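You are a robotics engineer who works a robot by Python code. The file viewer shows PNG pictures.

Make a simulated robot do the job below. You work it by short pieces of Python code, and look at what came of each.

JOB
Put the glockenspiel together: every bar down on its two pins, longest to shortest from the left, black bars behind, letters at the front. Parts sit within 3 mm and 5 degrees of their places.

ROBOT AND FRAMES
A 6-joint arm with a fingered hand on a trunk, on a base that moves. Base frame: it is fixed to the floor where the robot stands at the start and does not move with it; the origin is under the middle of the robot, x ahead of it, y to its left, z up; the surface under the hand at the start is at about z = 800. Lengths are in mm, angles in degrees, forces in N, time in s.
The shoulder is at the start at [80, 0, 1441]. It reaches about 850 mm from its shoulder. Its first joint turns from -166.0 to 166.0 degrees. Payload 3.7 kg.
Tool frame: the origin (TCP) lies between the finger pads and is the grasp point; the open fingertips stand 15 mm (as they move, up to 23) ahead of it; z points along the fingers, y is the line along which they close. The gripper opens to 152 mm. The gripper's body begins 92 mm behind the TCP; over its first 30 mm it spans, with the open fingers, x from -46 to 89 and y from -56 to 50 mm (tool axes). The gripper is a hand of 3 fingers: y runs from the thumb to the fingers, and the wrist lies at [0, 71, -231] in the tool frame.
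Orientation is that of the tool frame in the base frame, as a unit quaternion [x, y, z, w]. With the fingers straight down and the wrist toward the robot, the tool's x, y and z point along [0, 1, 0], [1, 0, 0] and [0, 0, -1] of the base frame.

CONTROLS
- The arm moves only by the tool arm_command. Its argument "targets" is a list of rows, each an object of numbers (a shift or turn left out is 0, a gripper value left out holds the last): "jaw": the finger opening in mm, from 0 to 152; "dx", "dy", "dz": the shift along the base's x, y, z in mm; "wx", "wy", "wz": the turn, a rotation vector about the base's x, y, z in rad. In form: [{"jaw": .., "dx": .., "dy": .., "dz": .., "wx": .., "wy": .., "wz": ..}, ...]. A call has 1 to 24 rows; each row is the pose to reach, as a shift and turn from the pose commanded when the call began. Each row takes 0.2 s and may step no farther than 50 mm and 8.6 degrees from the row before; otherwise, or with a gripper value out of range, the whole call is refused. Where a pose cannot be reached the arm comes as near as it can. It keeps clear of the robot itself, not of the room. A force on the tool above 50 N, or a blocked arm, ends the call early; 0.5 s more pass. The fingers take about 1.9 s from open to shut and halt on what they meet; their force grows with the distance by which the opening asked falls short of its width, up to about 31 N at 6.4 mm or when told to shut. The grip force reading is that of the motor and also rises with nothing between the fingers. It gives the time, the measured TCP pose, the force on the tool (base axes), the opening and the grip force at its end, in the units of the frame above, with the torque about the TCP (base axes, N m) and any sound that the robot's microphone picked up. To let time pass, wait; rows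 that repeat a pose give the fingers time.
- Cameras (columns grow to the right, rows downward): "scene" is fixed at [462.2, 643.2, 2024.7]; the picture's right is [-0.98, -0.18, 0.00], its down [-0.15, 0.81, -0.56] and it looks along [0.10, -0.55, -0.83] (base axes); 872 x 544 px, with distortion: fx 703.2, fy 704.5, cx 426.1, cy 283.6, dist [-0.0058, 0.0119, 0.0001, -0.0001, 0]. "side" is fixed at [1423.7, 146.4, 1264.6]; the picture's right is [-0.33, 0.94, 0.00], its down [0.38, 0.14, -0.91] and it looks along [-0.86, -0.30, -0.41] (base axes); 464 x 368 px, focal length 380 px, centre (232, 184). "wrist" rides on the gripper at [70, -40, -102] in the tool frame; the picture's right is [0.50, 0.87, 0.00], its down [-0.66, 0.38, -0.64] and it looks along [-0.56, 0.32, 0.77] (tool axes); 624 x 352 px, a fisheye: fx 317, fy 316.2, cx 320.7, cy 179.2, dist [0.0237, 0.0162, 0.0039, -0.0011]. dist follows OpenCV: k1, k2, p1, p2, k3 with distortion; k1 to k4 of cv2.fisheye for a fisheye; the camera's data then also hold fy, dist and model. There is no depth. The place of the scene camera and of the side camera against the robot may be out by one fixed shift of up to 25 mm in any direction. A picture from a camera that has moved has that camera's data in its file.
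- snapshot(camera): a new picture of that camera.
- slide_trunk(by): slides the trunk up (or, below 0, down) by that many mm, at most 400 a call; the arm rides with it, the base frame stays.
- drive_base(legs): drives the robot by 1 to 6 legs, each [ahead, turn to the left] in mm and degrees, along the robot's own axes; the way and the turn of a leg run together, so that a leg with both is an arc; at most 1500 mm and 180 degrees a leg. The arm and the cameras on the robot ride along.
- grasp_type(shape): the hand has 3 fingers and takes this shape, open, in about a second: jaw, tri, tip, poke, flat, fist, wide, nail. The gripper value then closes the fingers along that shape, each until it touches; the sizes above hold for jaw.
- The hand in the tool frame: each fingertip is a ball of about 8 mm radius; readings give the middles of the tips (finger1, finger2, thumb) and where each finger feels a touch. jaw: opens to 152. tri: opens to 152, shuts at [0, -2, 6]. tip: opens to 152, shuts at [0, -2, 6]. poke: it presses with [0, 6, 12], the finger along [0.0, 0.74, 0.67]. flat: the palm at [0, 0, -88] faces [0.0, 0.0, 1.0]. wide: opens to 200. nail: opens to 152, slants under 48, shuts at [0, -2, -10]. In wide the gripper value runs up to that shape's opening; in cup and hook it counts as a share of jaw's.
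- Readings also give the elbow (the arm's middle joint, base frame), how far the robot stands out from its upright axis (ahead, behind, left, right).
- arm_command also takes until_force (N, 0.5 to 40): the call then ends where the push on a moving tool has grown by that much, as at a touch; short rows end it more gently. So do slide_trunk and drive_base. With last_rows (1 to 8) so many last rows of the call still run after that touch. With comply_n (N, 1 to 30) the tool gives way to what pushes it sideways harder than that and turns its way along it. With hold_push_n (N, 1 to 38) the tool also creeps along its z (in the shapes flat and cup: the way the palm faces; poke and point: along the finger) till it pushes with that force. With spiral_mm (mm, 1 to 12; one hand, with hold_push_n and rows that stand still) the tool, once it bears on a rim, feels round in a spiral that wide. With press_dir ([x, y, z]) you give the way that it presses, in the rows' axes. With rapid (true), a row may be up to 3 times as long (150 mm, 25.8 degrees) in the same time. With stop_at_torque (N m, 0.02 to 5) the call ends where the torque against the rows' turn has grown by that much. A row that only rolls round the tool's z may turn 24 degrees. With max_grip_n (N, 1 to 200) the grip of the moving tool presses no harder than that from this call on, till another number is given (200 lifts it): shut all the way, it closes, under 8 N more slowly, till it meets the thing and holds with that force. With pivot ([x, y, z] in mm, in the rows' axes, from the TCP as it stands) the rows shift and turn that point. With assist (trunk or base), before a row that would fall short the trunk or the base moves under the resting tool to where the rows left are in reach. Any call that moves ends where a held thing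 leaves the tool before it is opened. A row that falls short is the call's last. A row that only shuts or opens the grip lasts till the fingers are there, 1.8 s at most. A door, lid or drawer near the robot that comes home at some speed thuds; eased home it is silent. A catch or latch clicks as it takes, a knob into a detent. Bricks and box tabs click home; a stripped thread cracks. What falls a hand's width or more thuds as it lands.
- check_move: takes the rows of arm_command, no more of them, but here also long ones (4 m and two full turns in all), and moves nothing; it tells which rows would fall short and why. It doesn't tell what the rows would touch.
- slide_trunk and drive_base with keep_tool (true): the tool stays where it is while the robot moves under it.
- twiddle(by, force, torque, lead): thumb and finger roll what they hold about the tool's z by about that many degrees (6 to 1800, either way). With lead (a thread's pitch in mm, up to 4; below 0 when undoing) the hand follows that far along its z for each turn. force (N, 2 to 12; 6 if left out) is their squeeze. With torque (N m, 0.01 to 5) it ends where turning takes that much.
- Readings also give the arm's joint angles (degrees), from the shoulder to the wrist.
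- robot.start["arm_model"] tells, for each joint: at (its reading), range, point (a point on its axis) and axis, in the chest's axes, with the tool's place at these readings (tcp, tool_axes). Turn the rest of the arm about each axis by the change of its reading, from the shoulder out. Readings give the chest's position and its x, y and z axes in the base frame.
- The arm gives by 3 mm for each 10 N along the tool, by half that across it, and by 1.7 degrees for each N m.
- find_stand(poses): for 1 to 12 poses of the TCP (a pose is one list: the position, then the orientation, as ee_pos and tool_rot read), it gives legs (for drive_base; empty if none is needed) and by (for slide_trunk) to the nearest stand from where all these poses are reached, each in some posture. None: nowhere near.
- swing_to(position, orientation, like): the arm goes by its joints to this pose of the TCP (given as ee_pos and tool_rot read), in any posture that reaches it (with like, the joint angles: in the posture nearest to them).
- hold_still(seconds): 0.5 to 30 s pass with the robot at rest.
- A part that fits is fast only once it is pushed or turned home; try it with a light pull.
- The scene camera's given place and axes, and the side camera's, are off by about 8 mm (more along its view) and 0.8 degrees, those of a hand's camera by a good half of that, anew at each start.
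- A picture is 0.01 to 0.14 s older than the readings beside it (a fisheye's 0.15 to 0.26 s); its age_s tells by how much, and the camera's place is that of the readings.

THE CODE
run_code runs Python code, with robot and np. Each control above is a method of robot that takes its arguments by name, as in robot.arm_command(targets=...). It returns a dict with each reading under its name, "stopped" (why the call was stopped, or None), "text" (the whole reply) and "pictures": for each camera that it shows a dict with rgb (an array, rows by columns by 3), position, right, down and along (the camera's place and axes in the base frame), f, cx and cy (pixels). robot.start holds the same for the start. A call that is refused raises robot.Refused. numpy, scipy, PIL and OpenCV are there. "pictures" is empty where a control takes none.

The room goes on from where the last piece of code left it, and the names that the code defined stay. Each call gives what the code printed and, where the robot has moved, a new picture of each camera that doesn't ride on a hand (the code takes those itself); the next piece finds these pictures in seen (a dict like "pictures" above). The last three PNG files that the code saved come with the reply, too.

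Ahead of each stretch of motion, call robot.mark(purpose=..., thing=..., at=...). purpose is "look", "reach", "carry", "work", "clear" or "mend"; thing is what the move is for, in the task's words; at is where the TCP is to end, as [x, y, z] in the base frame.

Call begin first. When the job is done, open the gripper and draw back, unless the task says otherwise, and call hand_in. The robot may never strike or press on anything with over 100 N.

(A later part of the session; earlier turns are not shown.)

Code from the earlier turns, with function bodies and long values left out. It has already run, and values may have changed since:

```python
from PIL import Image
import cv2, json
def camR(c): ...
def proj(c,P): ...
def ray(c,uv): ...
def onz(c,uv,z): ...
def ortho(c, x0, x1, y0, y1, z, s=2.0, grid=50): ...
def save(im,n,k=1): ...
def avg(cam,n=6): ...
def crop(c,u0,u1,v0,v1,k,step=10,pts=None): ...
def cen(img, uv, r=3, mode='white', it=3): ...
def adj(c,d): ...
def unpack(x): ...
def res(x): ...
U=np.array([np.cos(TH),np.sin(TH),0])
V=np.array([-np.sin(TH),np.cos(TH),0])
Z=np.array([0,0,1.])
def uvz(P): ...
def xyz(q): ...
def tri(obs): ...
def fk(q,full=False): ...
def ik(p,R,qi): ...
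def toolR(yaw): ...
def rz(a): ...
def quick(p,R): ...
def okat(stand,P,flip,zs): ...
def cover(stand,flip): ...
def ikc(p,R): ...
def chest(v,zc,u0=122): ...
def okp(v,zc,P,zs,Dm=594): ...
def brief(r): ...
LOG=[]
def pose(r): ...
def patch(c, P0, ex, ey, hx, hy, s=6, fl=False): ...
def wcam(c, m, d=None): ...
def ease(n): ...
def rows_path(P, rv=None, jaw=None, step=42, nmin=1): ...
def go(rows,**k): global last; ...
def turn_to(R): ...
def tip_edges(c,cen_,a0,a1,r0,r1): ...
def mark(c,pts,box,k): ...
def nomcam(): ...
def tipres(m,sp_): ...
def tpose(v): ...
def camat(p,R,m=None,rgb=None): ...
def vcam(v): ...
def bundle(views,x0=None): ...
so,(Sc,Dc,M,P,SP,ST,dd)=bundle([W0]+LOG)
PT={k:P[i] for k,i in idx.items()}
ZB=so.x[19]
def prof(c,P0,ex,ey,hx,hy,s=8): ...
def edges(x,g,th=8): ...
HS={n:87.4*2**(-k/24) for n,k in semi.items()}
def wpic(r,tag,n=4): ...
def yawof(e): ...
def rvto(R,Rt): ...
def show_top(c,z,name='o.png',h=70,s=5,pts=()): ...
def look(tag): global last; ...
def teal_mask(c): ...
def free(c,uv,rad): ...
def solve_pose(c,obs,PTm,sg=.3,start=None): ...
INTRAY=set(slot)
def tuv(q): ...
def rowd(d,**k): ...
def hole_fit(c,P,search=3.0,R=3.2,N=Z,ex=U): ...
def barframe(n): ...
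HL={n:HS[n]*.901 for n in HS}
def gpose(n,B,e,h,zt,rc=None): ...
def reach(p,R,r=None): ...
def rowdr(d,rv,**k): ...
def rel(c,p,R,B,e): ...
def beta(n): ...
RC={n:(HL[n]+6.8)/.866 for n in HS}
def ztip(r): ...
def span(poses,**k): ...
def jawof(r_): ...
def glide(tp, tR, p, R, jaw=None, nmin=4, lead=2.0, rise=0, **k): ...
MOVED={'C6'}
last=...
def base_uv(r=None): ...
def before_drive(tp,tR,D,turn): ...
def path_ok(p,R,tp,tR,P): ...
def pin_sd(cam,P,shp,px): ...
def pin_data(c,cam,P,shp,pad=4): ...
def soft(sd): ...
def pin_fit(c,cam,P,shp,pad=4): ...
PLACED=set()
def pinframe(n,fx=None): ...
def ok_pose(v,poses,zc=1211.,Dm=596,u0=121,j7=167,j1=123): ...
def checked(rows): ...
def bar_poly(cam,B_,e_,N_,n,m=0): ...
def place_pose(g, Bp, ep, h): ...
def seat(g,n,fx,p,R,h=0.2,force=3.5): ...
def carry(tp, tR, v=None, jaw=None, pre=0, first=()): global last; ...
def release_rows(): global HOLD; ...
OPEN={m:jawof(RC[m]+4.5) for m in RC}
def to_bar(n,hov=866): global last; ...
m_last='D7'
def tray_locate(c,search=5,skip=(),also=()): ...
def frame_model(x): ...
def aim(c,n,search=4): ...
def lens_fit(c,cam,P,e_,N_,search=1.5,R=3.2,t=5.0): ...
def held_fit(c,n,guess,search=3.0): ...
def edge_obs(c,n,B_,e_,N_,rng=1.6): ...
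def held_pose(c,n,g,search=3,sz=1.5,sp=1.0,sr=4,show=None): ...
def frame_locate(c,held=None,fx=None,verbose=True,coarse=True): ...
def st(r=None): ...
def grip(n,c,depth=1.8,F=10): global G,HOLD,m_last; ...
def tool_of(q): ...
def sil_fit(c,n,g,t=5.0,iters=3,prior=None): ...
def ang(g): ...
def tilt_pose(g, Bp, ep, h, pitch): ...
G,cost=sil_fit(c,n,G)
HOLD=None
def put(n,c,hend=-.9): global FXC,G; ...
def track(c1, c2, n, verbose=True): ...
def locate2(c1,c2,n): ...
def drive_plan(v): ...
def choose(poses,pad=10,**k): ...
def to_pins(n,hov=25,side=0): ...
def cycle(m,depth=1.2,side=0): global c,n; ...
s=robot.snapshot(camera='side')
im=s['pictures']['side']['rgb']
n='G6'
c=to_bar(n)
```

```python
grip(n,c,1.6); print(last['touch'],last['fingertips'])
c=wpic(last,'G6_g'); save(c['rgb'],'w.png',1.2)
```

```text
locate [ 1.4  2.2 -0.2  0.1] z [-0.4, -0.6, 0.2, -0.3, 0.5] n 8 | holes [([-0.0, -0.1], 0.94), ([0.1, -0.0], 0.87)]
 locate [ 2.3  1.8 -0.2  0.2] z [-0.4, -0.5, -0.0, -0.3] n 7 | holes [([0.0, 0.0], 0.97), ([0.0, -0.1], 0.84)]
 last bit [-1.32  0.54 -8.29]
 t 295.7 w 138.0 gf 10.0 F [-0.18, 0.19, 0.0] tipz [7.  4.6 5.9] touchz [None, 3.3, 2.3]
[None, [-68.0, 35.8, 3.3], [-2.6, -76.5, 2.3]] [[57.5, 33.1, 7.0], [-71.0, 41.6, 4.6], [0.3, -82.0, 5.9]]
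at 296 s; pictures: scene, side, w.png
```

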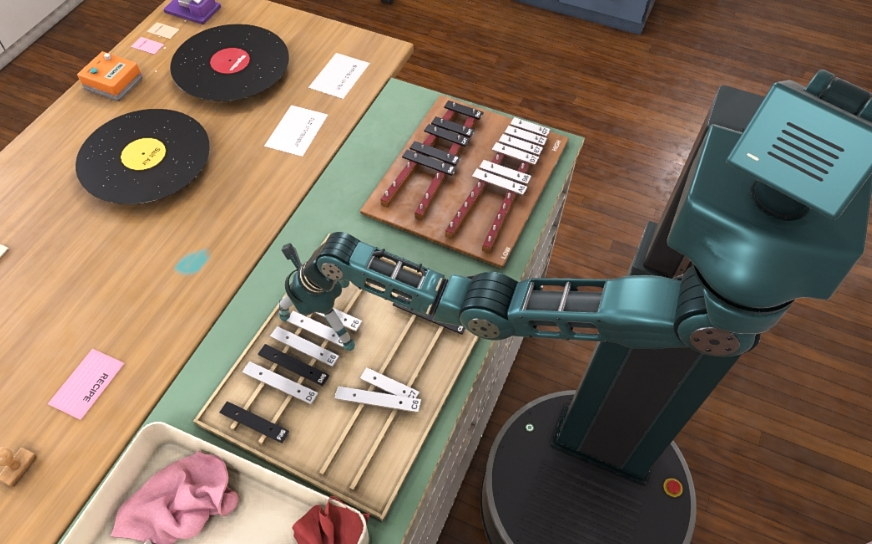

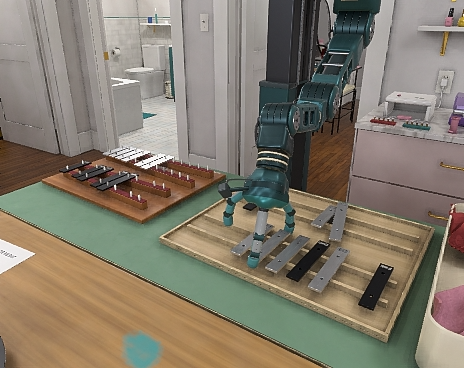

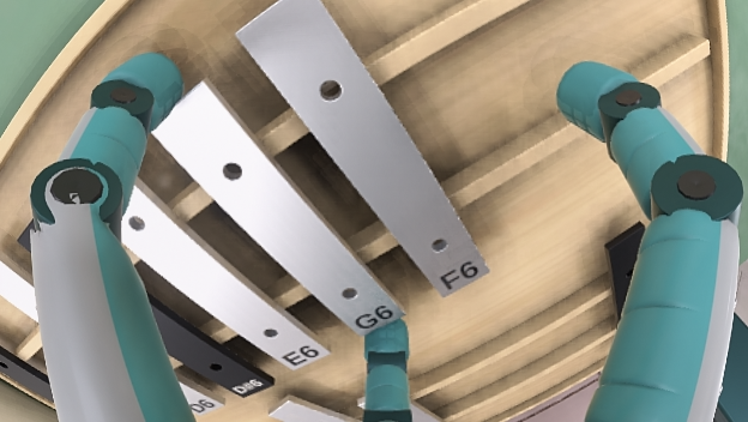

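```python
def touchz(r=None): return np.array([t[2] for t in (r or last).get('touch',[]) if isinstance(t,(list,tuple))])
def carry(tp,tR,v=None,jaw=None,pre=0,first=()):
    # pre: straight rise first; then one flowing way; then the base, if v is given
    global last
    p,R=pose(last); t0=touchz()
    if v is not None:
        leg,D,turn=drive_plan(v); tp,tR=before_drive(tp,tR,D,turn)
    d=tp-p-Z*pre; t=np.linspace(0,1,41)[:,None]
    P=(d*[1,1,0]*t**(3 if np.hypot(*d[:2])>120 else 2)+d*[0,0,1]*(1-(1-t)**3)) if d[2]>5 else d*t
    ok=path_ok(p+Z*pre,R,tp,tR,P)
    assert ok[0]<603 and ok[1]>-114.5 and ok[2]>0 and ok[3]<171,ok
    rv=rvto(R,tR); rows=rows_path(P,rv,jaw=jaw,nmin=max(3,int(np.degrees(np.linalg.norm(rv))/6)+1))
    for r_ in rows: r_['dz']+=pre
    rows=list(first)+([rowd(Z*pre*.35),rowd(Z*pre)] if pre else [])+rows
    r=go(checked(rows)); assert not r['stopped']
    miss=np.linalg.norm(pose(r)[0]-tp); assert miss<6,miss
    if HOLD:
        t1=touchz(); print(' touch z',t0,t1); assert len(t1)>=2 and (len(t1)!=len(t0) or np.abs(t1-t0).max()<1.3),'grip creeps'
    if v is not None:
        last=robot.drive_base(legs=[leg]); print(' drive',leg,last['stopped'],np.round(base_uv(),1)); assert not last['stopped']
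c=to_pins(n); st(); save(c['rgb'],'w.png',1.2)
```

```text
touch z [3.3 2.3] [2.9 2.8]
 drive [-192.3, 0.8] None [ 121.9 -135.3   76.4]
 t 301.5 w 131.0 gf 9.8 F [0.08, -0.16, -0.73] tipz [9.2 4.8 6.6] touchz [None, 3.5, 2.4]
at 302 s; pictures: scene, side, w.png
```

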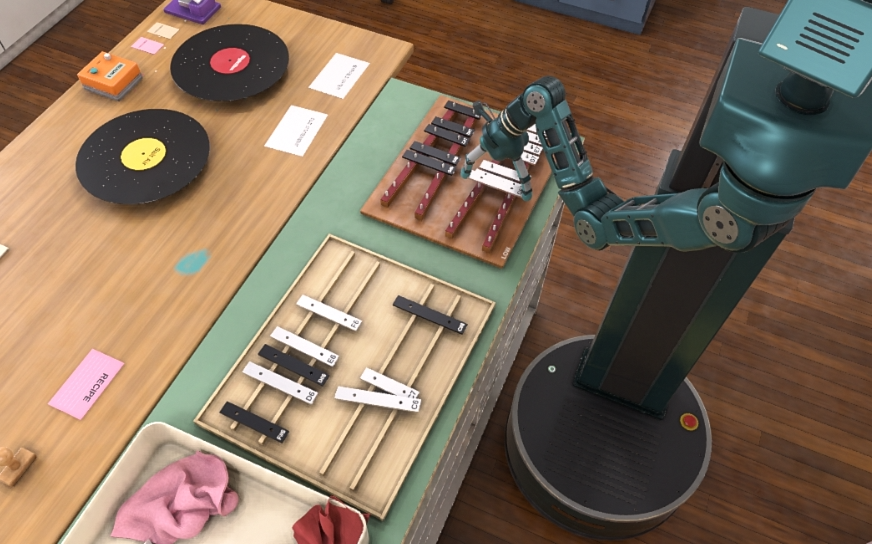

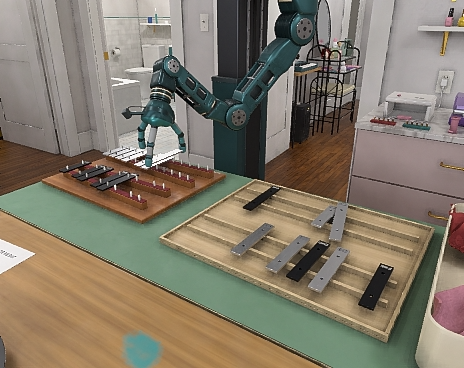

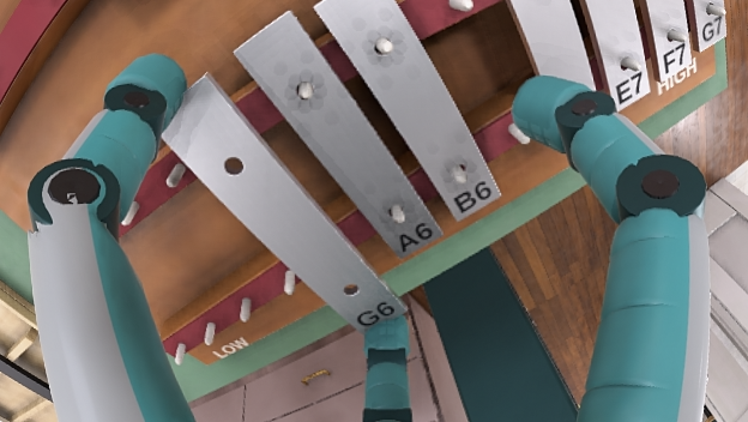

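```python
put(n,c)
```

```text
held d [ 0.1 -1.4  2.5] rpy [-0.4 -0.6 -1.5] sc [0.93, 0.7] 36 res [ 0.5 -0.3 -1.1  0.8] 0.21
 frame [ 564.85 -112.27   -0.37  834.9 ] pins [3 0 0 0] med res 0.29
 off [-2.89 -1.99 26.51]
 held d [ 0.1 -0.1  0.2] rpy [-0.5 -0.2 -0. ] sc [0.94, 0.75] 36 res [ 0.4 -0.3 -1.   0.8] 0.18
 frame [ 563.87 -113.     -0.28  834.41] pins [4 1 0 0] med res 0.43
 tracked 3 med res 0.08
 pins vs track [-0.07  0.1   0.02] near pins 2
 off [-0.19 -0.97 16.95]
STOPPED: stopped in row 5: the force on the tool changed by as much as was asked; the commanded pose now lies on the row's line, as far along as the tool got
 t 305.5 w 130.6 gf 9.8 F [0.15, -1.77, 1.58] tipz [9.2 4.8 6.6] touchz [None, 3.2, 2.2]
 seated (by reading) [0.53 0.45 1.92]
at 306 s; pictures: scene, side, w.png
```

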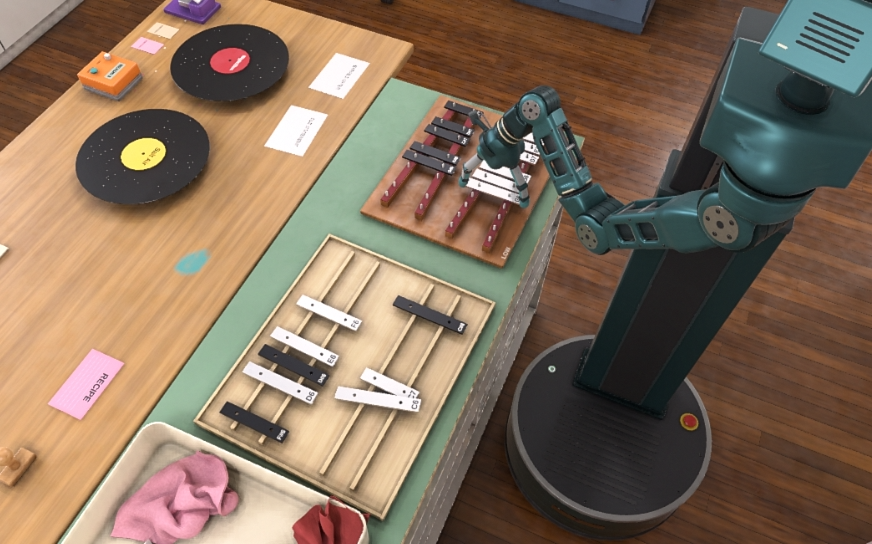

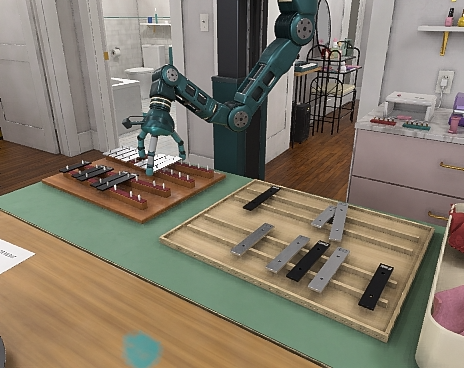

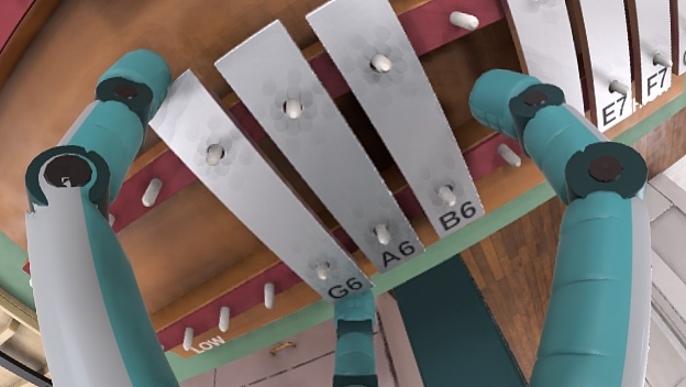

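```python
n='F6'; c=to_bar(n); grip(n,c,1.9); print(last['touch'],last['fingertips'])
c=wpic(last,'F6_g'); save(c['rgb'],'w.png',1.2)
```

```text
released 156.9 None
 drive [105.3, -1.6] None [122.6 -26.9  74.9]
 locate [2.6 2.6 0.6 0.2] z [-0.4, 0.3, 1.3] n 4 | holes [([-0.2, -0.1], 0.95), ([1.0, -0.6], 0.8)]
 locate [ 2.4  1.9 -0.8  0.2] z [-0.4, -0.9] n 4 | holes [([-0.0, 0.0], 0.97), ([-0.4, 0.0], 0.84)]
 last bit [ 0.24 -0.11 -6.56]
 t 317.1 w 134.1 gf 9.9 F [-0.04, 0.06, 1.27] tipz [8.8 3.5 6.1] touchz [None, 0.7, 2.7]
[None, [-73.4, 37.8, 0.7], [-2.1, -77.0, 2.7]] [[45.0, 25.9, 8.8], [-76.5, 43.3, 3.5], [0.2, -84.4, 6.1]]
at 317 s; pictures: scene, side, w.png
```

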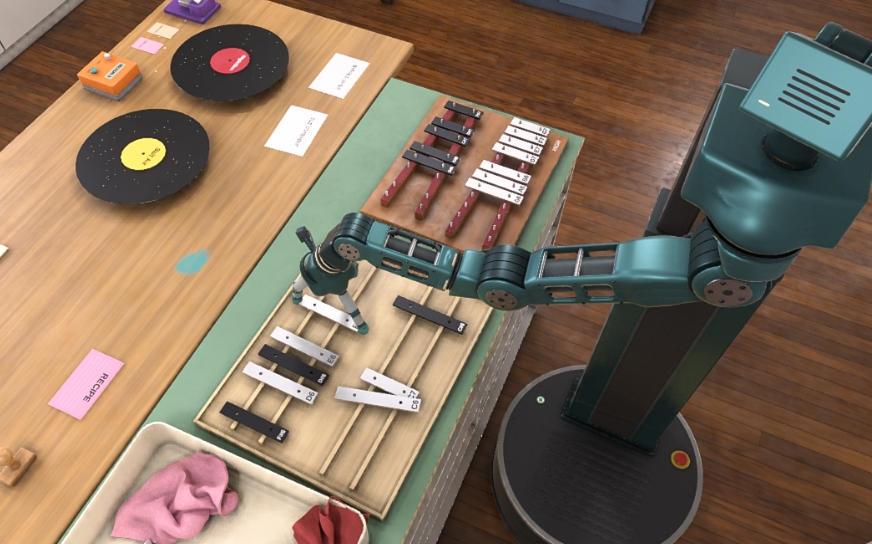

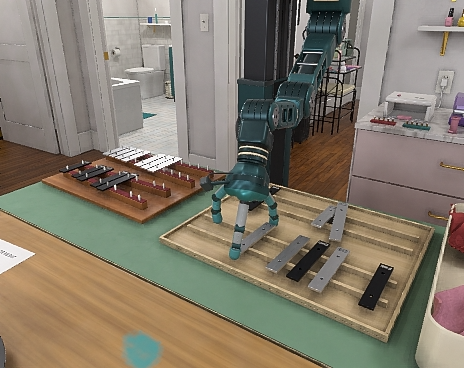

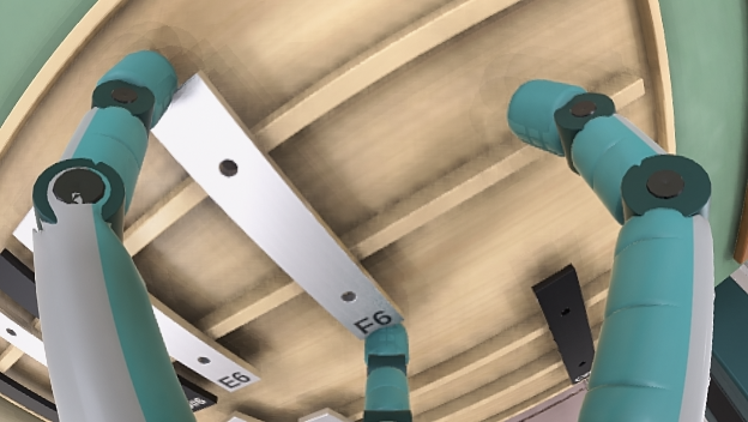

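```python
Bp,ep=pinframe(n); robot.mark(purpose='carry',thing='bar '+n,at=place_pose(G,Bp,ep,0)[0].tolist())
r=go([rowd(Z*4.5),rowd(Z*13)]); st(); print(last['touch'],last['fingertips'])
c=wpic(last,'F6_l'); save(c['rgb'],'w.png',1.2)
```

```text
t 318.0 w 132.6 gf 9.8 F [0.0, 0.0, -0.5] tipz [8.2 3.4 6.1] touchz [None, 3.1, 3.9]
[None, [-72.8, 39.4, 3.1], [-2.8, -78.9, 3.9]] [[43.8, 25.9, 8.2], [-76.5, 43.9, 3.4], [0.2, -84.4, 6.1]]
at 318 s; pictures: scene, side, w.png
```

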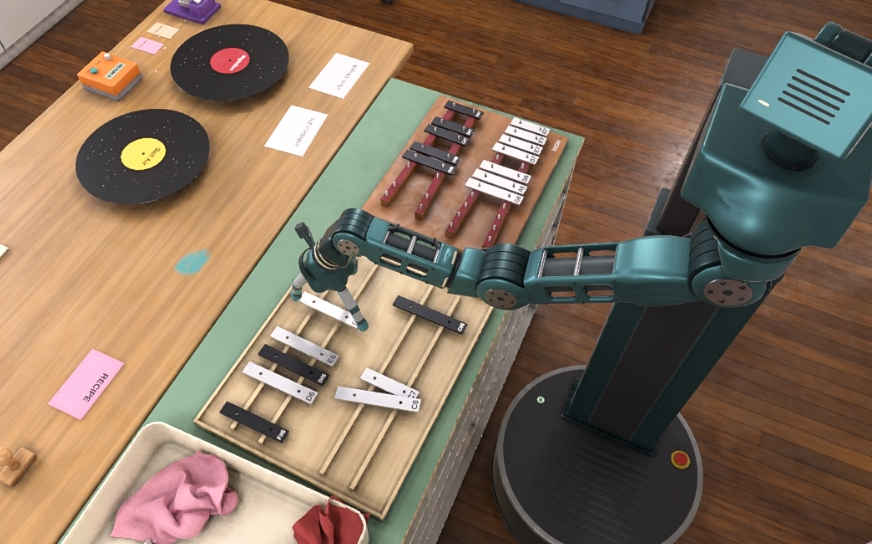

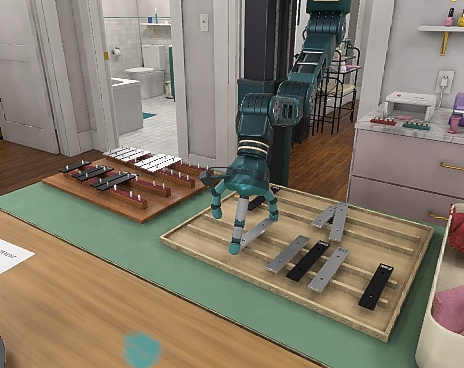

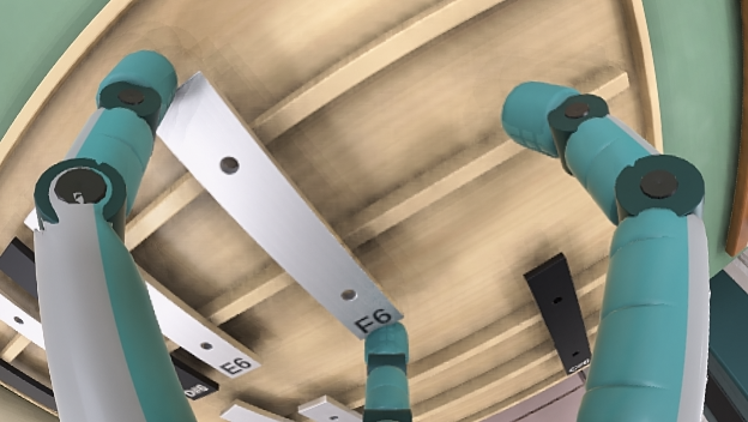

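```python
c0=c; c=look('F6_l2'); st(); print(last['touch'],last['fingertips'])
G1=held_pose(c0,n,G,5,2.5); G2=held_pose(c,n,G,5,2.5); print(tuv(G1[0]),tuv(G2[0]))
```

```text
t 318.5 w 132.1 gf 9.9 F [0.16, 0.11, -0.74] tipz [8.2 3.4 6.1] touchz [None, 2.1, 2.9]
[None, [-74.2, 39.3, 2.1], [-3.1, -79.9, 2.9]] [[43.8, 25.9, 8.2], [-76.5, 43.9, 3.4], [0.2, -84.4, 6.1]]
 held d [-0.8 -1.1 -1.4] rpy [ 1.5 -0.  -2.3] sc [0.96, 0.76] 37 res [-0.4  0.3 -0.5  0.6] 0.23
 held d [-0.8 -1.  -1.4] rpy [ 1.7 -0.1 -2.2] sc [0.95, 0.78] 37 res [-0.4  0.3 -0.4  0.6] 0.19
[-3.26 40.86  4.15] [-3.24 40.96  4.2 ]
at 318 s; pictures: scene, side
```

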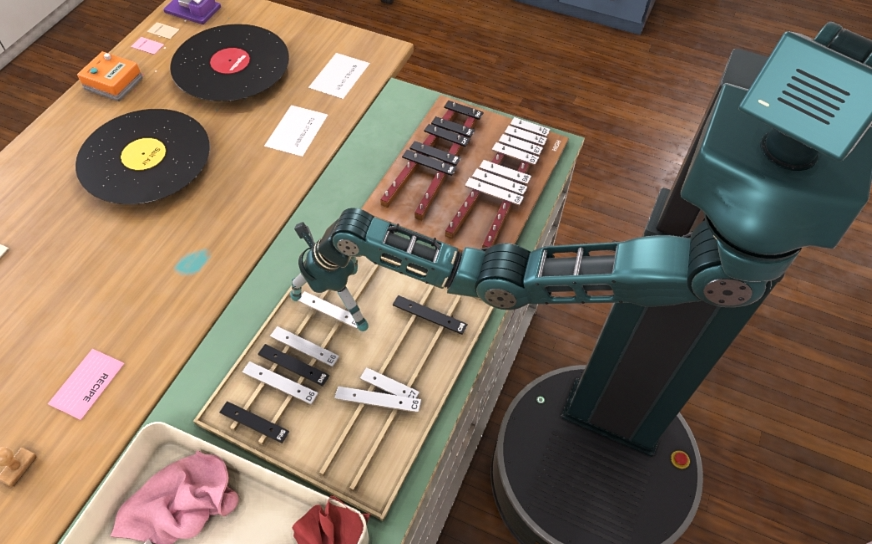

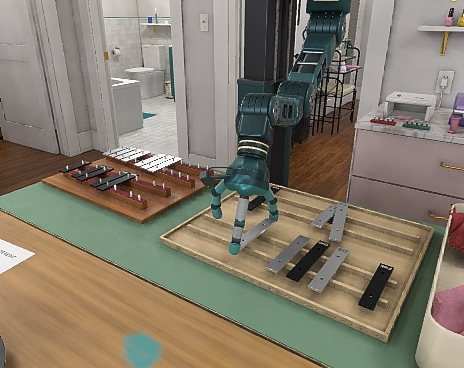

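```python
def carry(tp,tR,v=None,jaw=None,pre=0,first=()):
    # pre: straight rise first; then one flowing way; then the base, if v is given
    global last
    p,R=pose(last); t0=touchz()
    if v is not None:
        leg,D,turn=drive_plan(v); tp,tR=before_drive(tp,tR,D,turn)
    d=tp-p-Z*pre; t=np.linspace(0,1,41)[:,None]
    P=(d*[1,1,0]*t**(3 if np.hypot(*d[:2])>120 else 2)+d*[0,0,1]*(1-(1-t)**3)) if d[2]>5 else d*t
    ok=path_ok(p+Z*pre,R,tp,tR,P)
    assert ok[0]<603 and ok[1]>-114.5 and ok[2]>0 and ok[3]<171,ok
    rv=rvto(R,tR); rows=rows_path(P,rv,jaw=jaw,nmin=max(3,int(np.degrees(np.linalg.norm(rv))/6)+1))
    for r_ in rows: r_['dz']+=pre
    rows=list(first)+([rowd(Z*pre*.35),rowd(Z*pre)] if pre else [])+rows
    r=go(checked(rows)); assert not r['stopped']
    miss=np.linalg.norm(pose(r)[0]-tp); assert miss<6,miss
    if HOLD:
        t1=touchz(); print(' touch z',t0,t1); assert len(t1)>=2 and (len(t1)!=len(t0) or np.abs(t1-t0).max()<3),'grip creeps'
    if v is not None:
        last=robot.drive_base(legs=[leg]); print(' drive',leg,last['stopped'],np.round(base_uv(),1)); assert not last['stopped']
def to_pins(n,hov=25,side=0,pre=13):
    Bp,ep=pinframe(n); ps=[place_pose(G,Bp+V*side,ep,hov),place_pose(G,Bp,ep,0)]; v=choose(ps,pad=18)
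    robot.mark(purpose='carry',thing='bar '+n,at=ps[1][0].tolist())
    carry(*ps[0],v=v,pre=pre)
    return look(n+'_f')
G=(G2[0],G2[1],G[2]-G2[1]*(G[2]@G2[1]))
c=to_pins(n,pre=0); st(); save(c['rgb'],'w0.png',1.0); put(n,c)
```

```text
touch z [2.1 2.9] [2.3 3.7]
 drive [-78.1, 1.6] None [ 121.3 -104.2   76.4]
 t 323.7 w 130.0 gf 9.4 F [-0.03, 0.32, -0.37] tipz [8.2 4.9 5.2] touchz [None, 3.3, 4.4]
 held d [ 1.6  0.1 -0.3] rpy [2.1 0.3 0.8] sc [0.93, 0.78] 35 res [-0.1  0.  -0.2  0.3] 0.2
 frame [ 563.84 -111.27   -0.32  833.71] pins [1 1 1 0] med res 0.35
 off [ 4.52  1.03 25.44]
 held d [0.1 0.  0.1] rpy [ 1.4 -0.1 -0.1] sc [0.92, 0.78] 34 res [ 0.  -0.  -0.4  0.5] 0.13
 frame [ 563.78 -112.06   -0.31  834.91] pins [2 1 0 0] med res 0.19
 tracked 6 med res 0.11
 pins vs track [ 0.39 -0.45  0.5 ] near pins 3
 off [-0.36  0.85 17.15]
 t 327.6 w 130.5 gf 9.8 F [-0.23, -1.47, 1.39] tipz [8.2 4.9 5.2] touchz [None, 2.9, 3.5]
 seated (by reading) [-0.    0.   -1.04]
at 328 s; pictures: scene, side, w0.png, w.png
```

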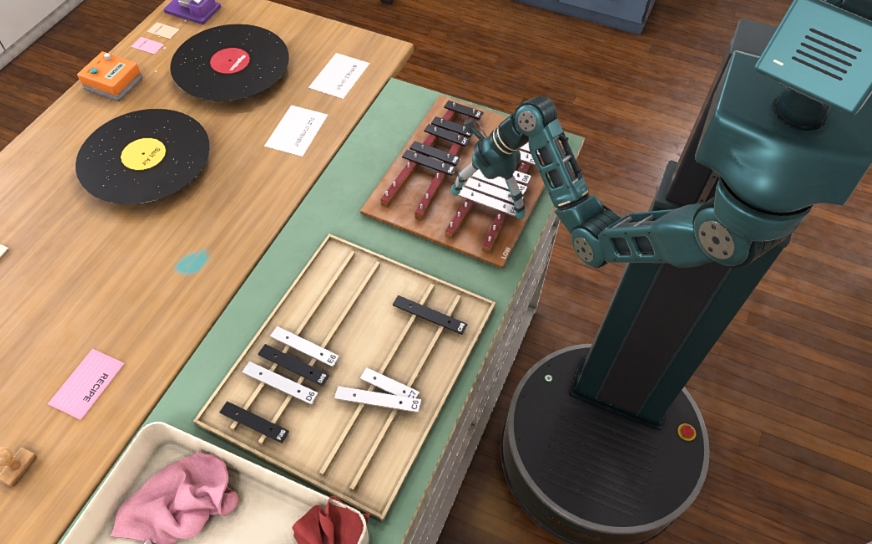

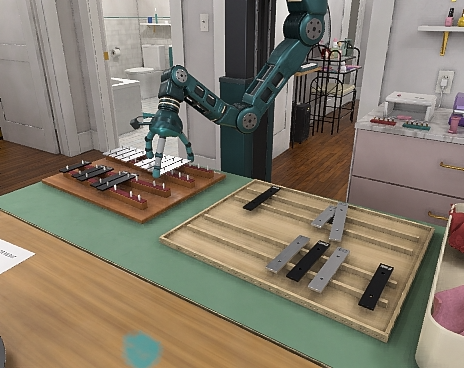

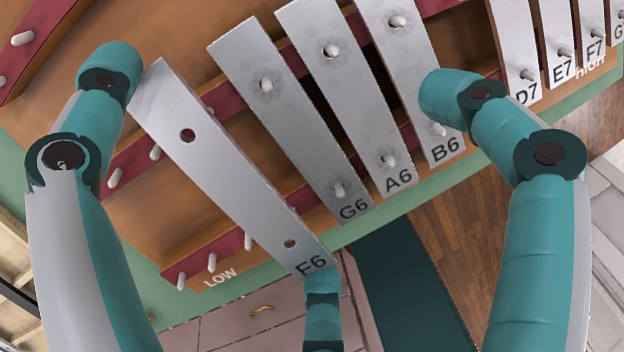

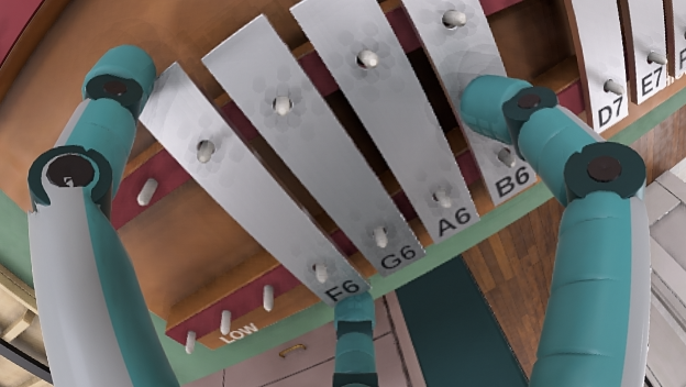

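```python
for i,c_ in enumerate(LOG):
    r_=c_['read']
    if 'C6' in c_['tag'] or r_['gripper_width']<70:
        T=tuv(r_['fingertips']); print(i,c_['tag'],r_['clock'],r_['ee_pos'][2],r_['shape'],'w',r_['gripper_width'],'gf',r_['grip_force'],'F',r_.get('mean force'),T.round(1).tolist(),[tuv(t).round(1).tolist() if isinstance(t,(list,tuple)) else None for t in r_.get('touch',[])])
```

```text
3 c6_862 15.9 860.7 jaw w 42.1 gf 0.1 F [0.19, -0.35, 0.03] [[0.7, -29.2, 5.5], [-24.7, 14.2, 6.2], [25.1, 14.5, 6.1]] []
4 c6_pre 17.5 838.4 jaw w 39.2 gf 0.2 F [-0.59, -0.25, -0.13] [[-0.2, -27.5, 6.4], [-23.4, 13.6, 6.0], [23.9, 14.2, 6.1]] []
5 c6_down 19.2 831.7 jaw w 39.2 gf 0.1 F [-0.31, 0.1, 0.02] [[-0.2, -27.5, 6.4], [-23.4, 13.6, 6.0], [23.9, 14.2, 6.1]] []
6 c6_grip 21.0 830.2 jaw w 30.9 gf 6.9 F [-1.62, 1.03, 0.56] [[-0.5, -26.5, 6.1], [-17.5, 11.0, 5.0], [15.9, 8.6, 3.4]] [[-0.4, -20.5, 6.7], [-16.6, 10.6, 12.8], [15.6, 3.7, 7.4]]
7 c6_grip2 21.5 830.3 jaw w 30.8 gf 7.0 F [-1.99, 1.33, 0.33] [[-0.5, -26.5, 6.1], [-17.5, 11.0, 5.0], [15.9, 8.6, 3.4]] [[-0.0, -21.4, 7.5], [-15.4, 10.9, 11.7], [15.4, 3.1, 7.3]]
8 c6_re 23.1 829.8 jaw w 39.6 gf 0.1 F [0.46, -0.36, -0.08] [[-0.7, -28.6, 6.6], [-24.3, 14.5, 5.9], [24.0, 13.8, 5.9]] []
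9 c6_g2 24.6 830.2 jaw w 35.7 gf 5.6 F [-0.26, 0.16, 1.07] [[0.2, -28.3, 6.7], [-19.6, 12.4, 5.1], [19.4, 10.8, 4.6]] [[0.3, -20.5, 7.3], [-20.1, 4.8, 7.1], [19.8, 4.5, 6.9]]
10 c6_lift 26.7 872.3 jaw w 34.7 gf 0.1 F [-0.24, 0.16, -0.08] [[0.2, -25.9, 5.6], [-22.4, 12.9, 5.6], [21.4, 12.5, 5.8]] []
at 328 s; pictures: none, as the robot has not moved
```

```python
save(np.vstack([np.hstack([LOG[5]['rgb'],LOG[9]['rgb']]),np.hstack([LOG[3]['rgb'],LOG[10]['rgb']])]),'a.png',1.3)
print([(i,c_['tag']) for i,c_ in enumerate(LOG)])
for m in ['C#6','E6','D#6','D6','F#6','C7','C6']:
    B,e,nl=barframe(m); print(m,uvz(B),round(yawof(e)+15.2,1))
print([k for k in PT if k[0]!='h'])
```

```text
[(0, 'arc'), (1, 'high'), (2, 'c6_915'), (3, 'c6_862'), (4, 'c6_pre'), (5, 'c6_down'), (6, 'c6_grip'), (7, 'c6_grip2'), (8, 'c6_re'), (9, 'c6_g2'), (10, 'c6_lift'), (11, 'wide'), (12, 'c6_h2'), (13, 'c6_d2'), (14, 'c6_g3'), (15, 'c6_l2'), (16, 'c6_h3'), (17, 'c6_g4'), (18, 'c6_l3'), (19, 'c6_l4'), (20, 'c6_h4'), (21, 'c6_g5'), (22, 'c6_g5'), (23, 'c6_g6'), (24, 'c6_g6'), (25, 'c6_g6'), (26, 'c6_l5'), (27, 'c6_l5'), (28, 'c6_l5'), (29, 'c6_rel'), (30, 'd7_h'), (31, 'd7_g'), (32, 'd7_g'), (33, 'd7_l'), (34, 'd7_l'), (35, 'd7_f'), (36, 'd7_f2'), (37, 'd7_f3'), (38, 'd7_s'), (39, 'B6_h'), (40, 'B6_f'), (41, 'B6_f2'), (42, 'B6_s'), (43, 'A6_h'), (44, 'A6_h2'), (45, 'A6_f'), (46, 'A6_f2'), (47, 'A6_s'), (48, 'F#7_h'), (49, 'F#7_h2'), (50, 'F#7_f'), (51, 'F#7_f2'), (52, 'F#7_s'), (53, 'D#7_h'), (54, 'D#7_h2'), (55, 'D#7_f'), (56, 'D#7_f2'), (57, 'D#7_s'), (58, 'C#7_h'), (59, 'C#7_h2'), (60, 'C#7_f'), (61, 'c#7_m'), (62, 'c#7_s'), (63, 'c#7_r'), (64, 'E7_h'), (65, 'E7_h2'), (66, 'E7_f'), (67, 'E7_f2'), (68, 'E7_s'), (69, 'F7_h'), (70, 'F7_h2'), (71, 'F7_f'), (72, 'F7_f2'), (73, 'F7_s'), (74, 'G7_h'),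 (75, 'G7_h2'), (76, 'G7_f'), (77, 'G7_f2'), (78, 'G7_s'), (79, 'A#6_h'), (80, 'A#6_h2'), (81, 'A#6_f'), (82, 'A#6_f2'), (83, 'A#6_s'), (84, 'G#6_h'), (85, 'G#6_h2'), (86, 'G#6_f'), (87, 'G#6_f2'), (88, 'G#6_s'), (89, 'G6_h'), (90, 'G6_h2'), (91, 'G6_g'), (92, 'G6_f'), (93, 'G6_f2'), (94, 'G6_s'), (95, 'F6_h'), (96, 'F6_h2'), (97, 'F6_g'), (98, 'F6_l'), (99, 'F6_l2'), (100, 'F6_f'), (101, 'F6_f2'), (102, 'F6_s')]
C#6 [561.85  99.29 820.8 ] -0.1
E6 [747.85 269.3  820.8 ] -1.7
D#6 [746.42 312.49 820.8 ] -1.3
D6 [749.25 355.43 820.8 ] 0.2
F#6 [749.72 441.1  820.8 ] 0.4
C7 [563.35 270.92 820.8 ] -0.9
C6 [546.1 312.  820.8] 6.5
[('p', 3, 0), ('p', 3, 1), ('p', 3, 2), ('p', 3, 3), ('p', 3, 4), ('p', 3, 5), ('p', 3, 6), ('p', 3, 7), ('p', 2, 0), ('p', 2, 1), ('p', 2, 2), ('p', 2, 3), ('p', 2, 4), ('p', 2, 5), ('p', 2, 6), ('p', 2, 7), ('p', 1, 0), ('p', 1, 1), ('p', 1, 2), ('p', 1, 3), ('p', 1, 4), ('p', 1, 5), ('p', 1, 6), ('p', 1, 7), ('p', 1, 8), ('p', 1, 9), ('p', 1, 10), ('p', 1, 11), ('p', 0, 0), ('p', 0, 1), ('p', 0, 2), ('p', 0, 3), ('p', 0, 4), ('p', 0, 5), ('p', 0, 6), ('p', 0, 7), ('p', 0, 8), ('p', 0, 9), ('p', 0, 10), ('p', 0, 11)]
at 328 s; pictures: a.png
```

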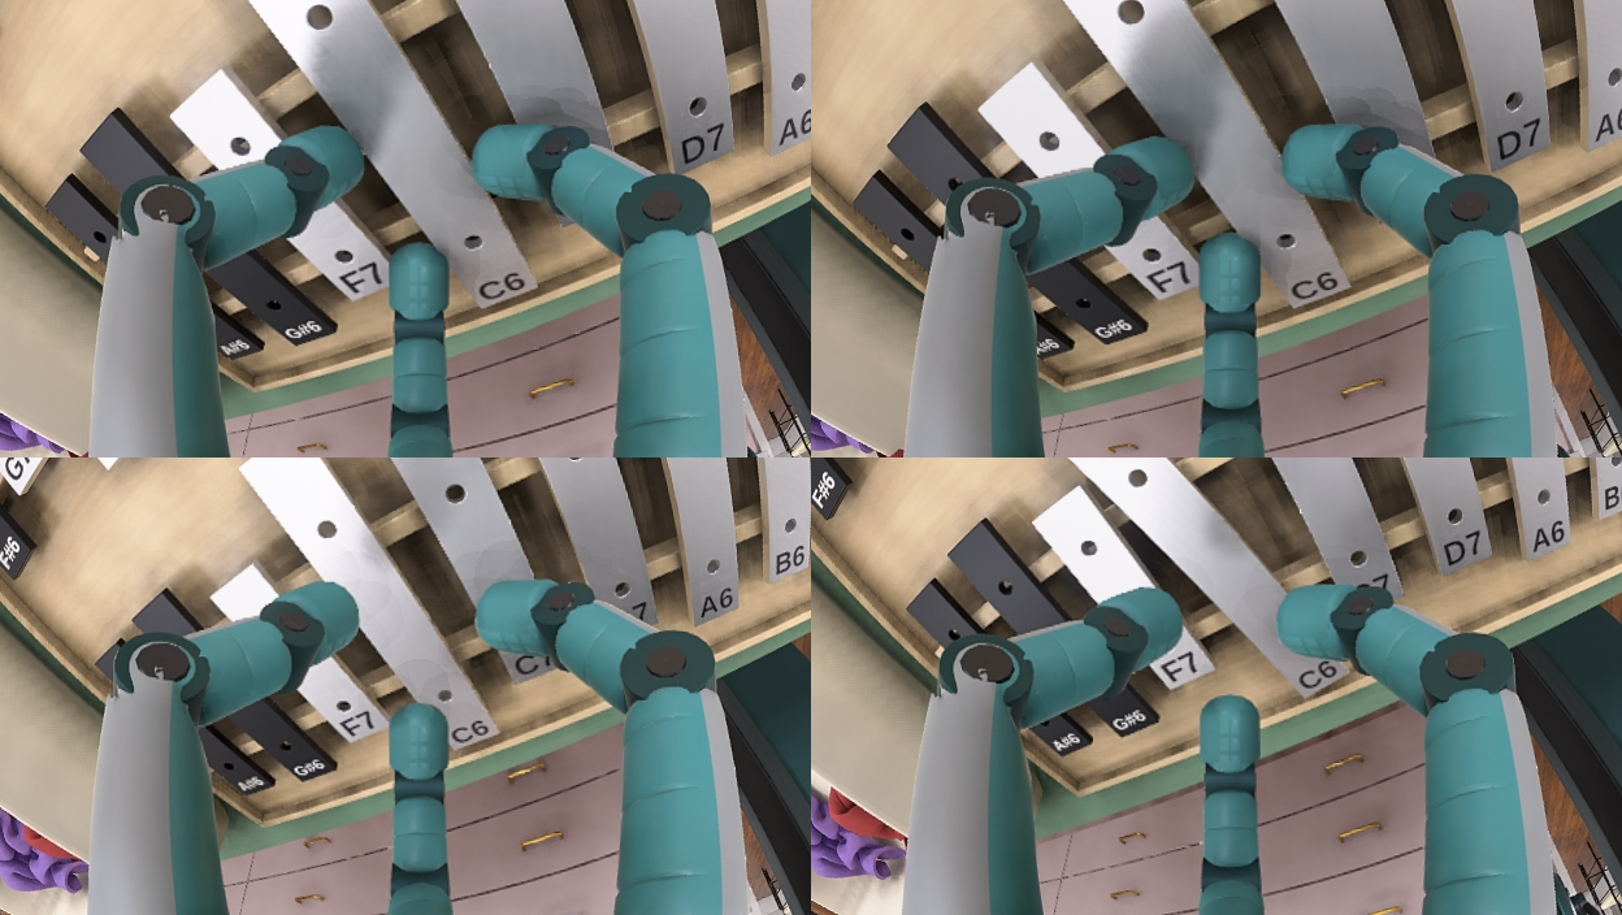

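```python
def ortho_uv(cc,u0,u1,v0,v1,z,s=5,step=10):
    im=patch(cc,xyz([(u0+u1)/2,(v0+v1)/2,z]),-V,-U,(v1-v0)/2,(u1-u0)/2,s)[0].copy()
    for u in range(-(-int(u0)//step)*step,int(u1),step):
        y=int((u1-u)*s); cv2.line(im,(0,y),(10,y),(255,255,0),1); cv2.putText(im,str(u),(12,y+4),0,.4,(255,0,0),1)
    for v in range(-(-int(v0)//(2*step))*2*step,int(v1),2*step):
        x=int((v1-v)*s); cv2.line(im,(x,0),(x,10),(255,255,0),1); cv2.putText(im,str(v),(x-10,22),0,.4,(255,0,0),1)
    return im
out=[]
for i,also,box in((89,('F6','G6'),(670,830,120,290)),(74,('G7',),(480,640,20,190))):
    c_=LOG[i]; p_,R_,x_,e__=tray_locate(c_,skip=MOVED,also=also); print(x_,len(e__)); cc=camat(p_,R_,rgb=c_['rgb']); print(uvz(cc['position']))
    out.append(ortho_uv(cc,*box,816.3))
save(np.hstack(out),'a.png')
s_=avg('scene',8); cs=dict(Sc); cs['rgb']=s_['rgb']
d_=avg('side',8); cd=dict(Dc); cd['rgb']=d_['rgb']
save(np.hstack([ortho_uv(cs,450,660,220,380,823,4),ortho_uv(cd,450,660,220,380,823,4)]),'b.png')
```

```text
[ 1.4   2.08 -0.18  0.11] 8
[810.79 173.49 980.84]
[ 1.87  1.62 -0.19  0.15] 6
[802.39 366.65 977.12]
scene 0.6872026241040073
side 0.6906028752832428
at 328 s; pictures: a.png, b.png
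```

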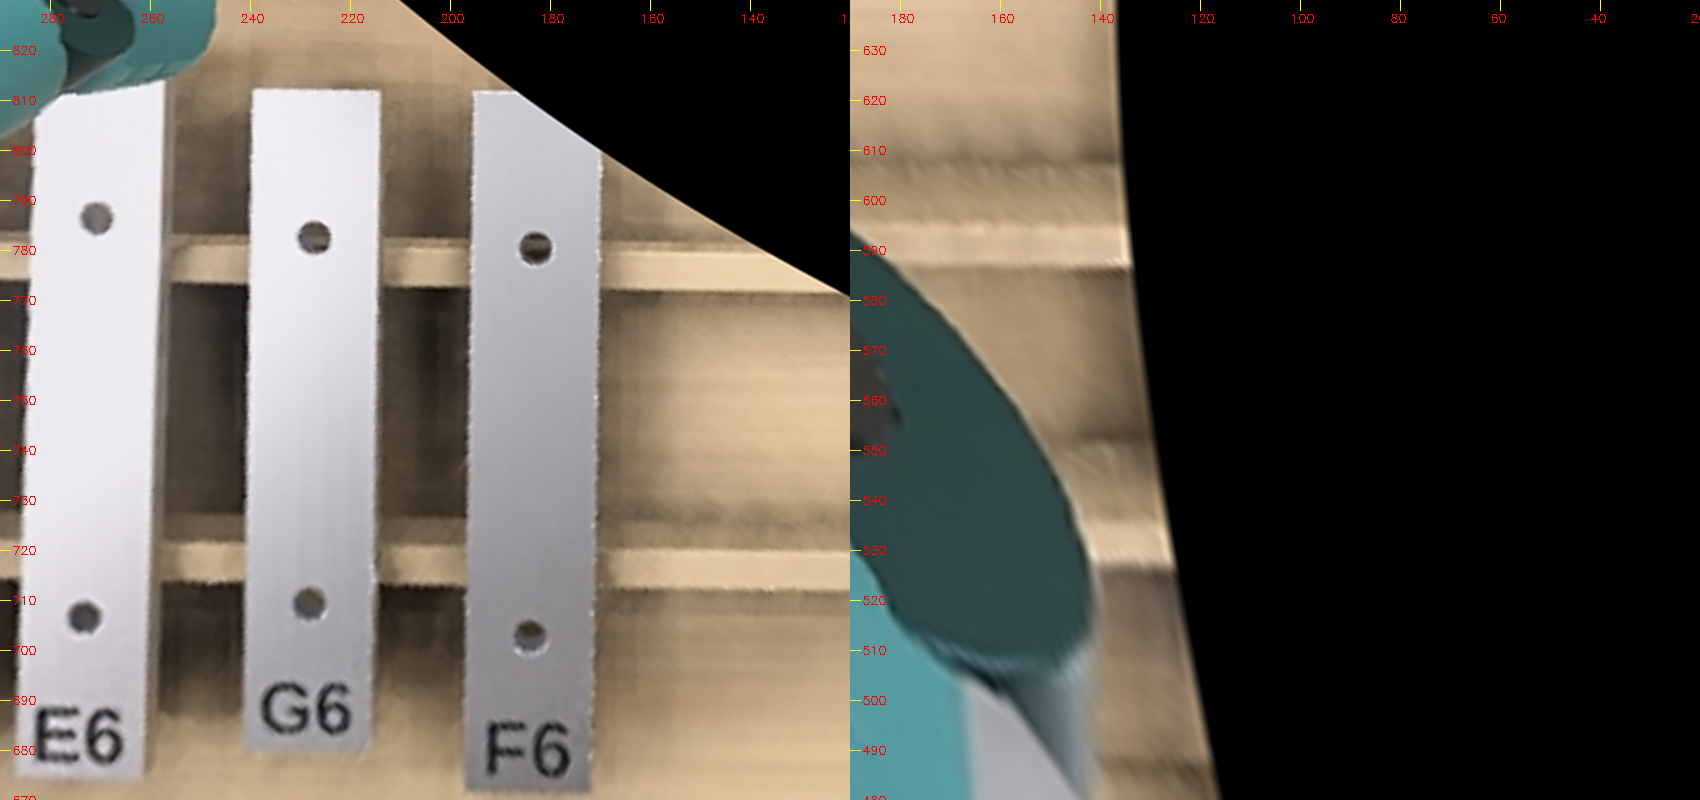

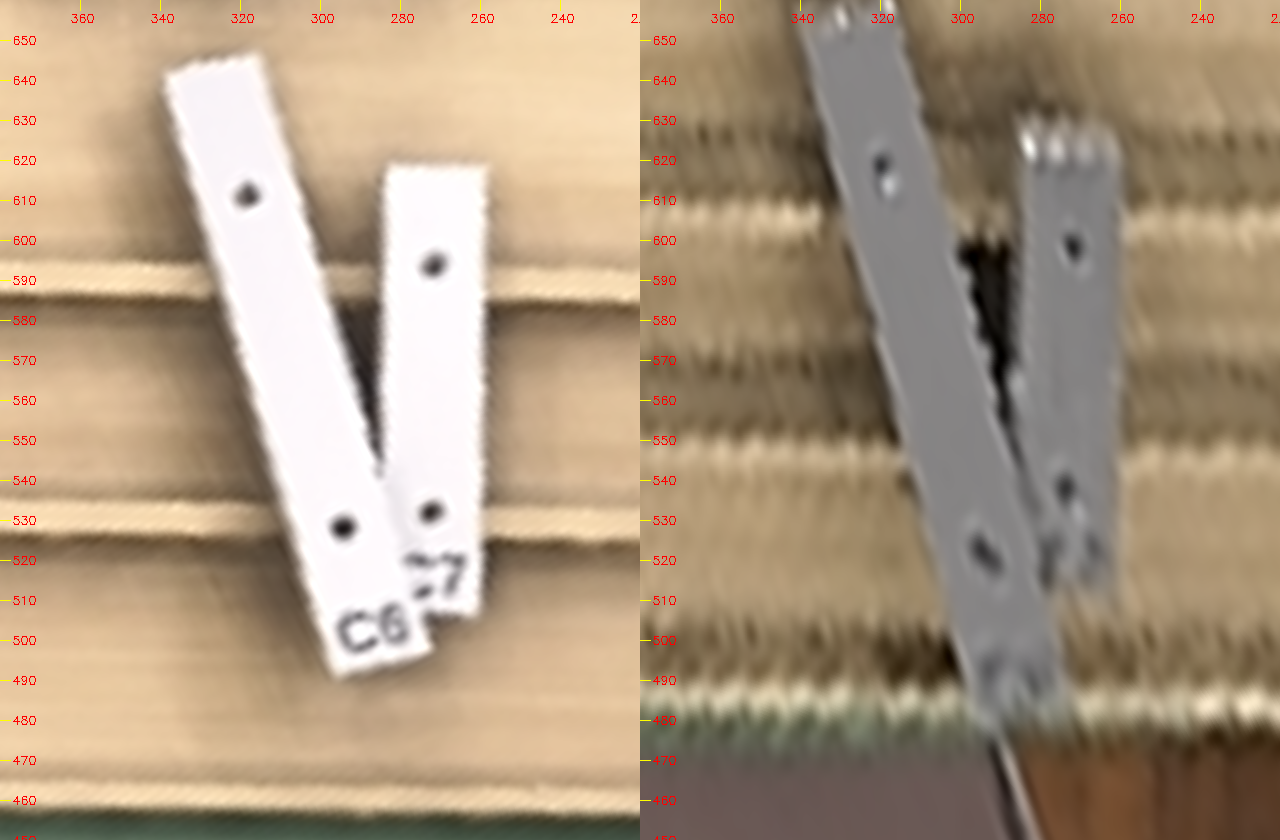

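```python
TY=-0.9   # the tray's turn in the table frame
def rod_u(v,far): return (776.2 if far else 590.6)+(v-160)*.0157
def sgplan(B,e,theta=-15,ml=2.,mr=2.,du=-6.8,rho=None):
    b=uvz(B); rho=rod_u(b[1],b[0]>650) if rho is None else rho
    yaw=-15.2+TY+theta; l=np.cross(Z,e); D=np.array([[np.cos(a),np.sin(a),0] for a in np.radians(yaw+np.array([270,30,150]))])
    dl=D@l; r=(41+ml+mr)/(dl[1:].min()-dl[0]); cl=-(20.5+mr)-r*dl[0]
    s=(rho+du-b[0]-cl*(l@U))/(e@U); C=B+e*s+l*cl
    return C,toolR(yaw-60),r,D
def sgpose(C,R,h): return np.r_[C[:2],h+6],R
n='C#6'; B,e,nl=barframe(n); C,R_,r_,D=sgplan(B,e); print(uvz(C),r_,jawof(r_),[uvz(C+d*r_).round(1) for d in D],[uvz(C+d*a).round(1) for d,a in zip(D,(27.5,22,22))])
ps=[sgpose(C,R_,h) for h in (866,ZB-2.5)]; print(span(ps),choose(ps),base_uv())
for h in (866,826,ZB-1.5):
    cam=camat(*sgpose(C,R_,h)); print(h,[proj(cam,PT[('h',n,j)]).round() for j in (0,1)])
# as held
Gs=(tool_of([-22,-8,4.0]),tool_of([1,0,0]),np.array([0,0,-1.])); cam=camat(np.zeros(3),np.eye(3))
im=LOG[9]['rgb'].copy(); cv2.polylines(im,[bar_poly(cam,*Gs,n).astype(np.int32)],True,(255,0,0),1)
for sg in (1,-1): cv2.drawMarker(im,tuple(int(a) for a in proj(cam,Gs[0]+Gs[1]*sg*HS[n]/2)),(0,255,0),0,9,1)
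for m in ('C#6','D#6','C6','D6','E6'):
    Bp,ep=pinframe(m); print(m,span([place_pose(Gs,Bp,ep,h) for h in (25,4)]))
save(im,'a.png',1.5)
```

```text
[582.85 112.6  820.8 ] 37.25520867661624 58.510417353232484 [array([572.6,  76.8, 820.8]), array([619. , 121.7, 820.8]), array([556.9, 139.4, 820.8])] [array([575.3,  86.2, 820.8]), array([604.2, 118. , 820.8]), array([567.5, 128.4, 820.8])]
(60, 260, '') 65 (np.float64(121.20554407463366), np.float64(-104.37253511135978), 76.4)
866 [array([307.,  57.]), array([414., 157.])]
826 [array([304.,  92.]), array([431., 204.])]
819.3012765611566 [array([303., 100.]), array([435., 214.])]
C#6 (-380, -120, '')
D#6 (-420, -150, '')
C6 (-290, 20, '')
D6 (-320, -10, '')
E6 (-350, -40, '')
at 328 s; pictures: a.png
```

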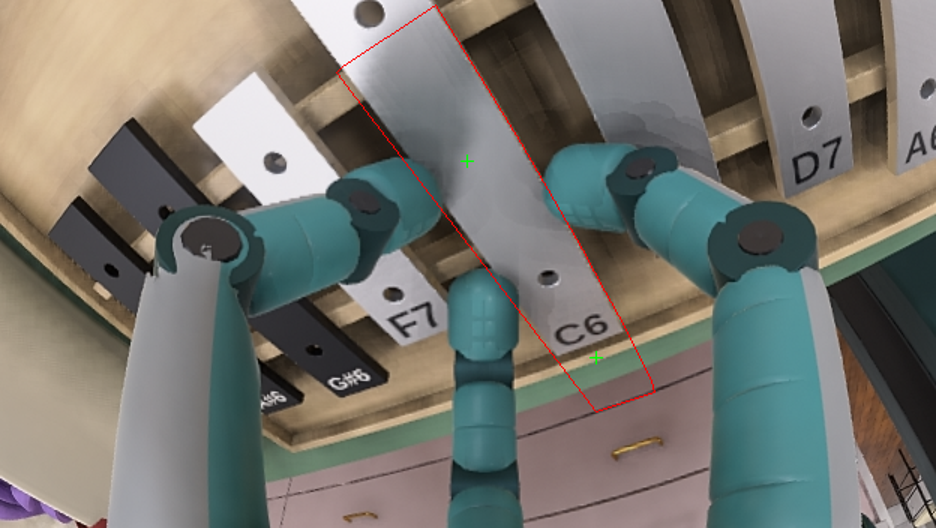

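```python
def to_side(n,hov=866,**k):
    B,e,nl=barframe(n); C,R_,r_,D=sgplan(B,e,**k); ps=[sgpose(C,R_,h) for h in (hov,ZB-2.5)]
    v=choose(ps,pad=14); first=release_rows()
    if first:
        robot.mark(purpose='clear',thing='bar '+m_last,at=(pose(last)[0]+Z*22).tolist()); r=go(first); print(' released',r['gripper_width'],r.get('touch'))
    robot.mark(purpose='reach',thing='bar '+n,at=ps[1][0].tolist())
    carry(*ps[0],v=v,jaw=jawof(r_),pre=22 if first else 0)
    return look(n+'_h')
n='C#6'; c=to_side(n); st(); p,R,fs=aim(c,n,4); cc=camat(p,R,rgb=c['rgb']); print(uvz(p),tuv(last['fingertips']).round(1))
save(c['rgb'],'w.png',1.3); save(ortho_uv(cc,500,650,40,160,816.3,6),'a.png')
```

```text
released 167.3 None
 drive [169.3, -1.0] None [120.1  61.8  75.5]
 t 333.9 w 57.7 gf 0.0 F [0.21, 0.39, -0.13] tipz [7.6 5.5 6.4] touchz []
 locate [ 0.9 -0.4  0.1  0.5] z [-0.4, 0.5] n 2 | holes [([-0.1, -0.0], 0.8), ([0.8, -0.3], 0.73)]
[584.   113.91 871.31] [[ -0.1 -37.9   7.6]
 [-32.2  18.5   5.5]
 [ 33.2  18.    6.4]]
at 334 s; pictures: scene, side, w.png, a.png
```

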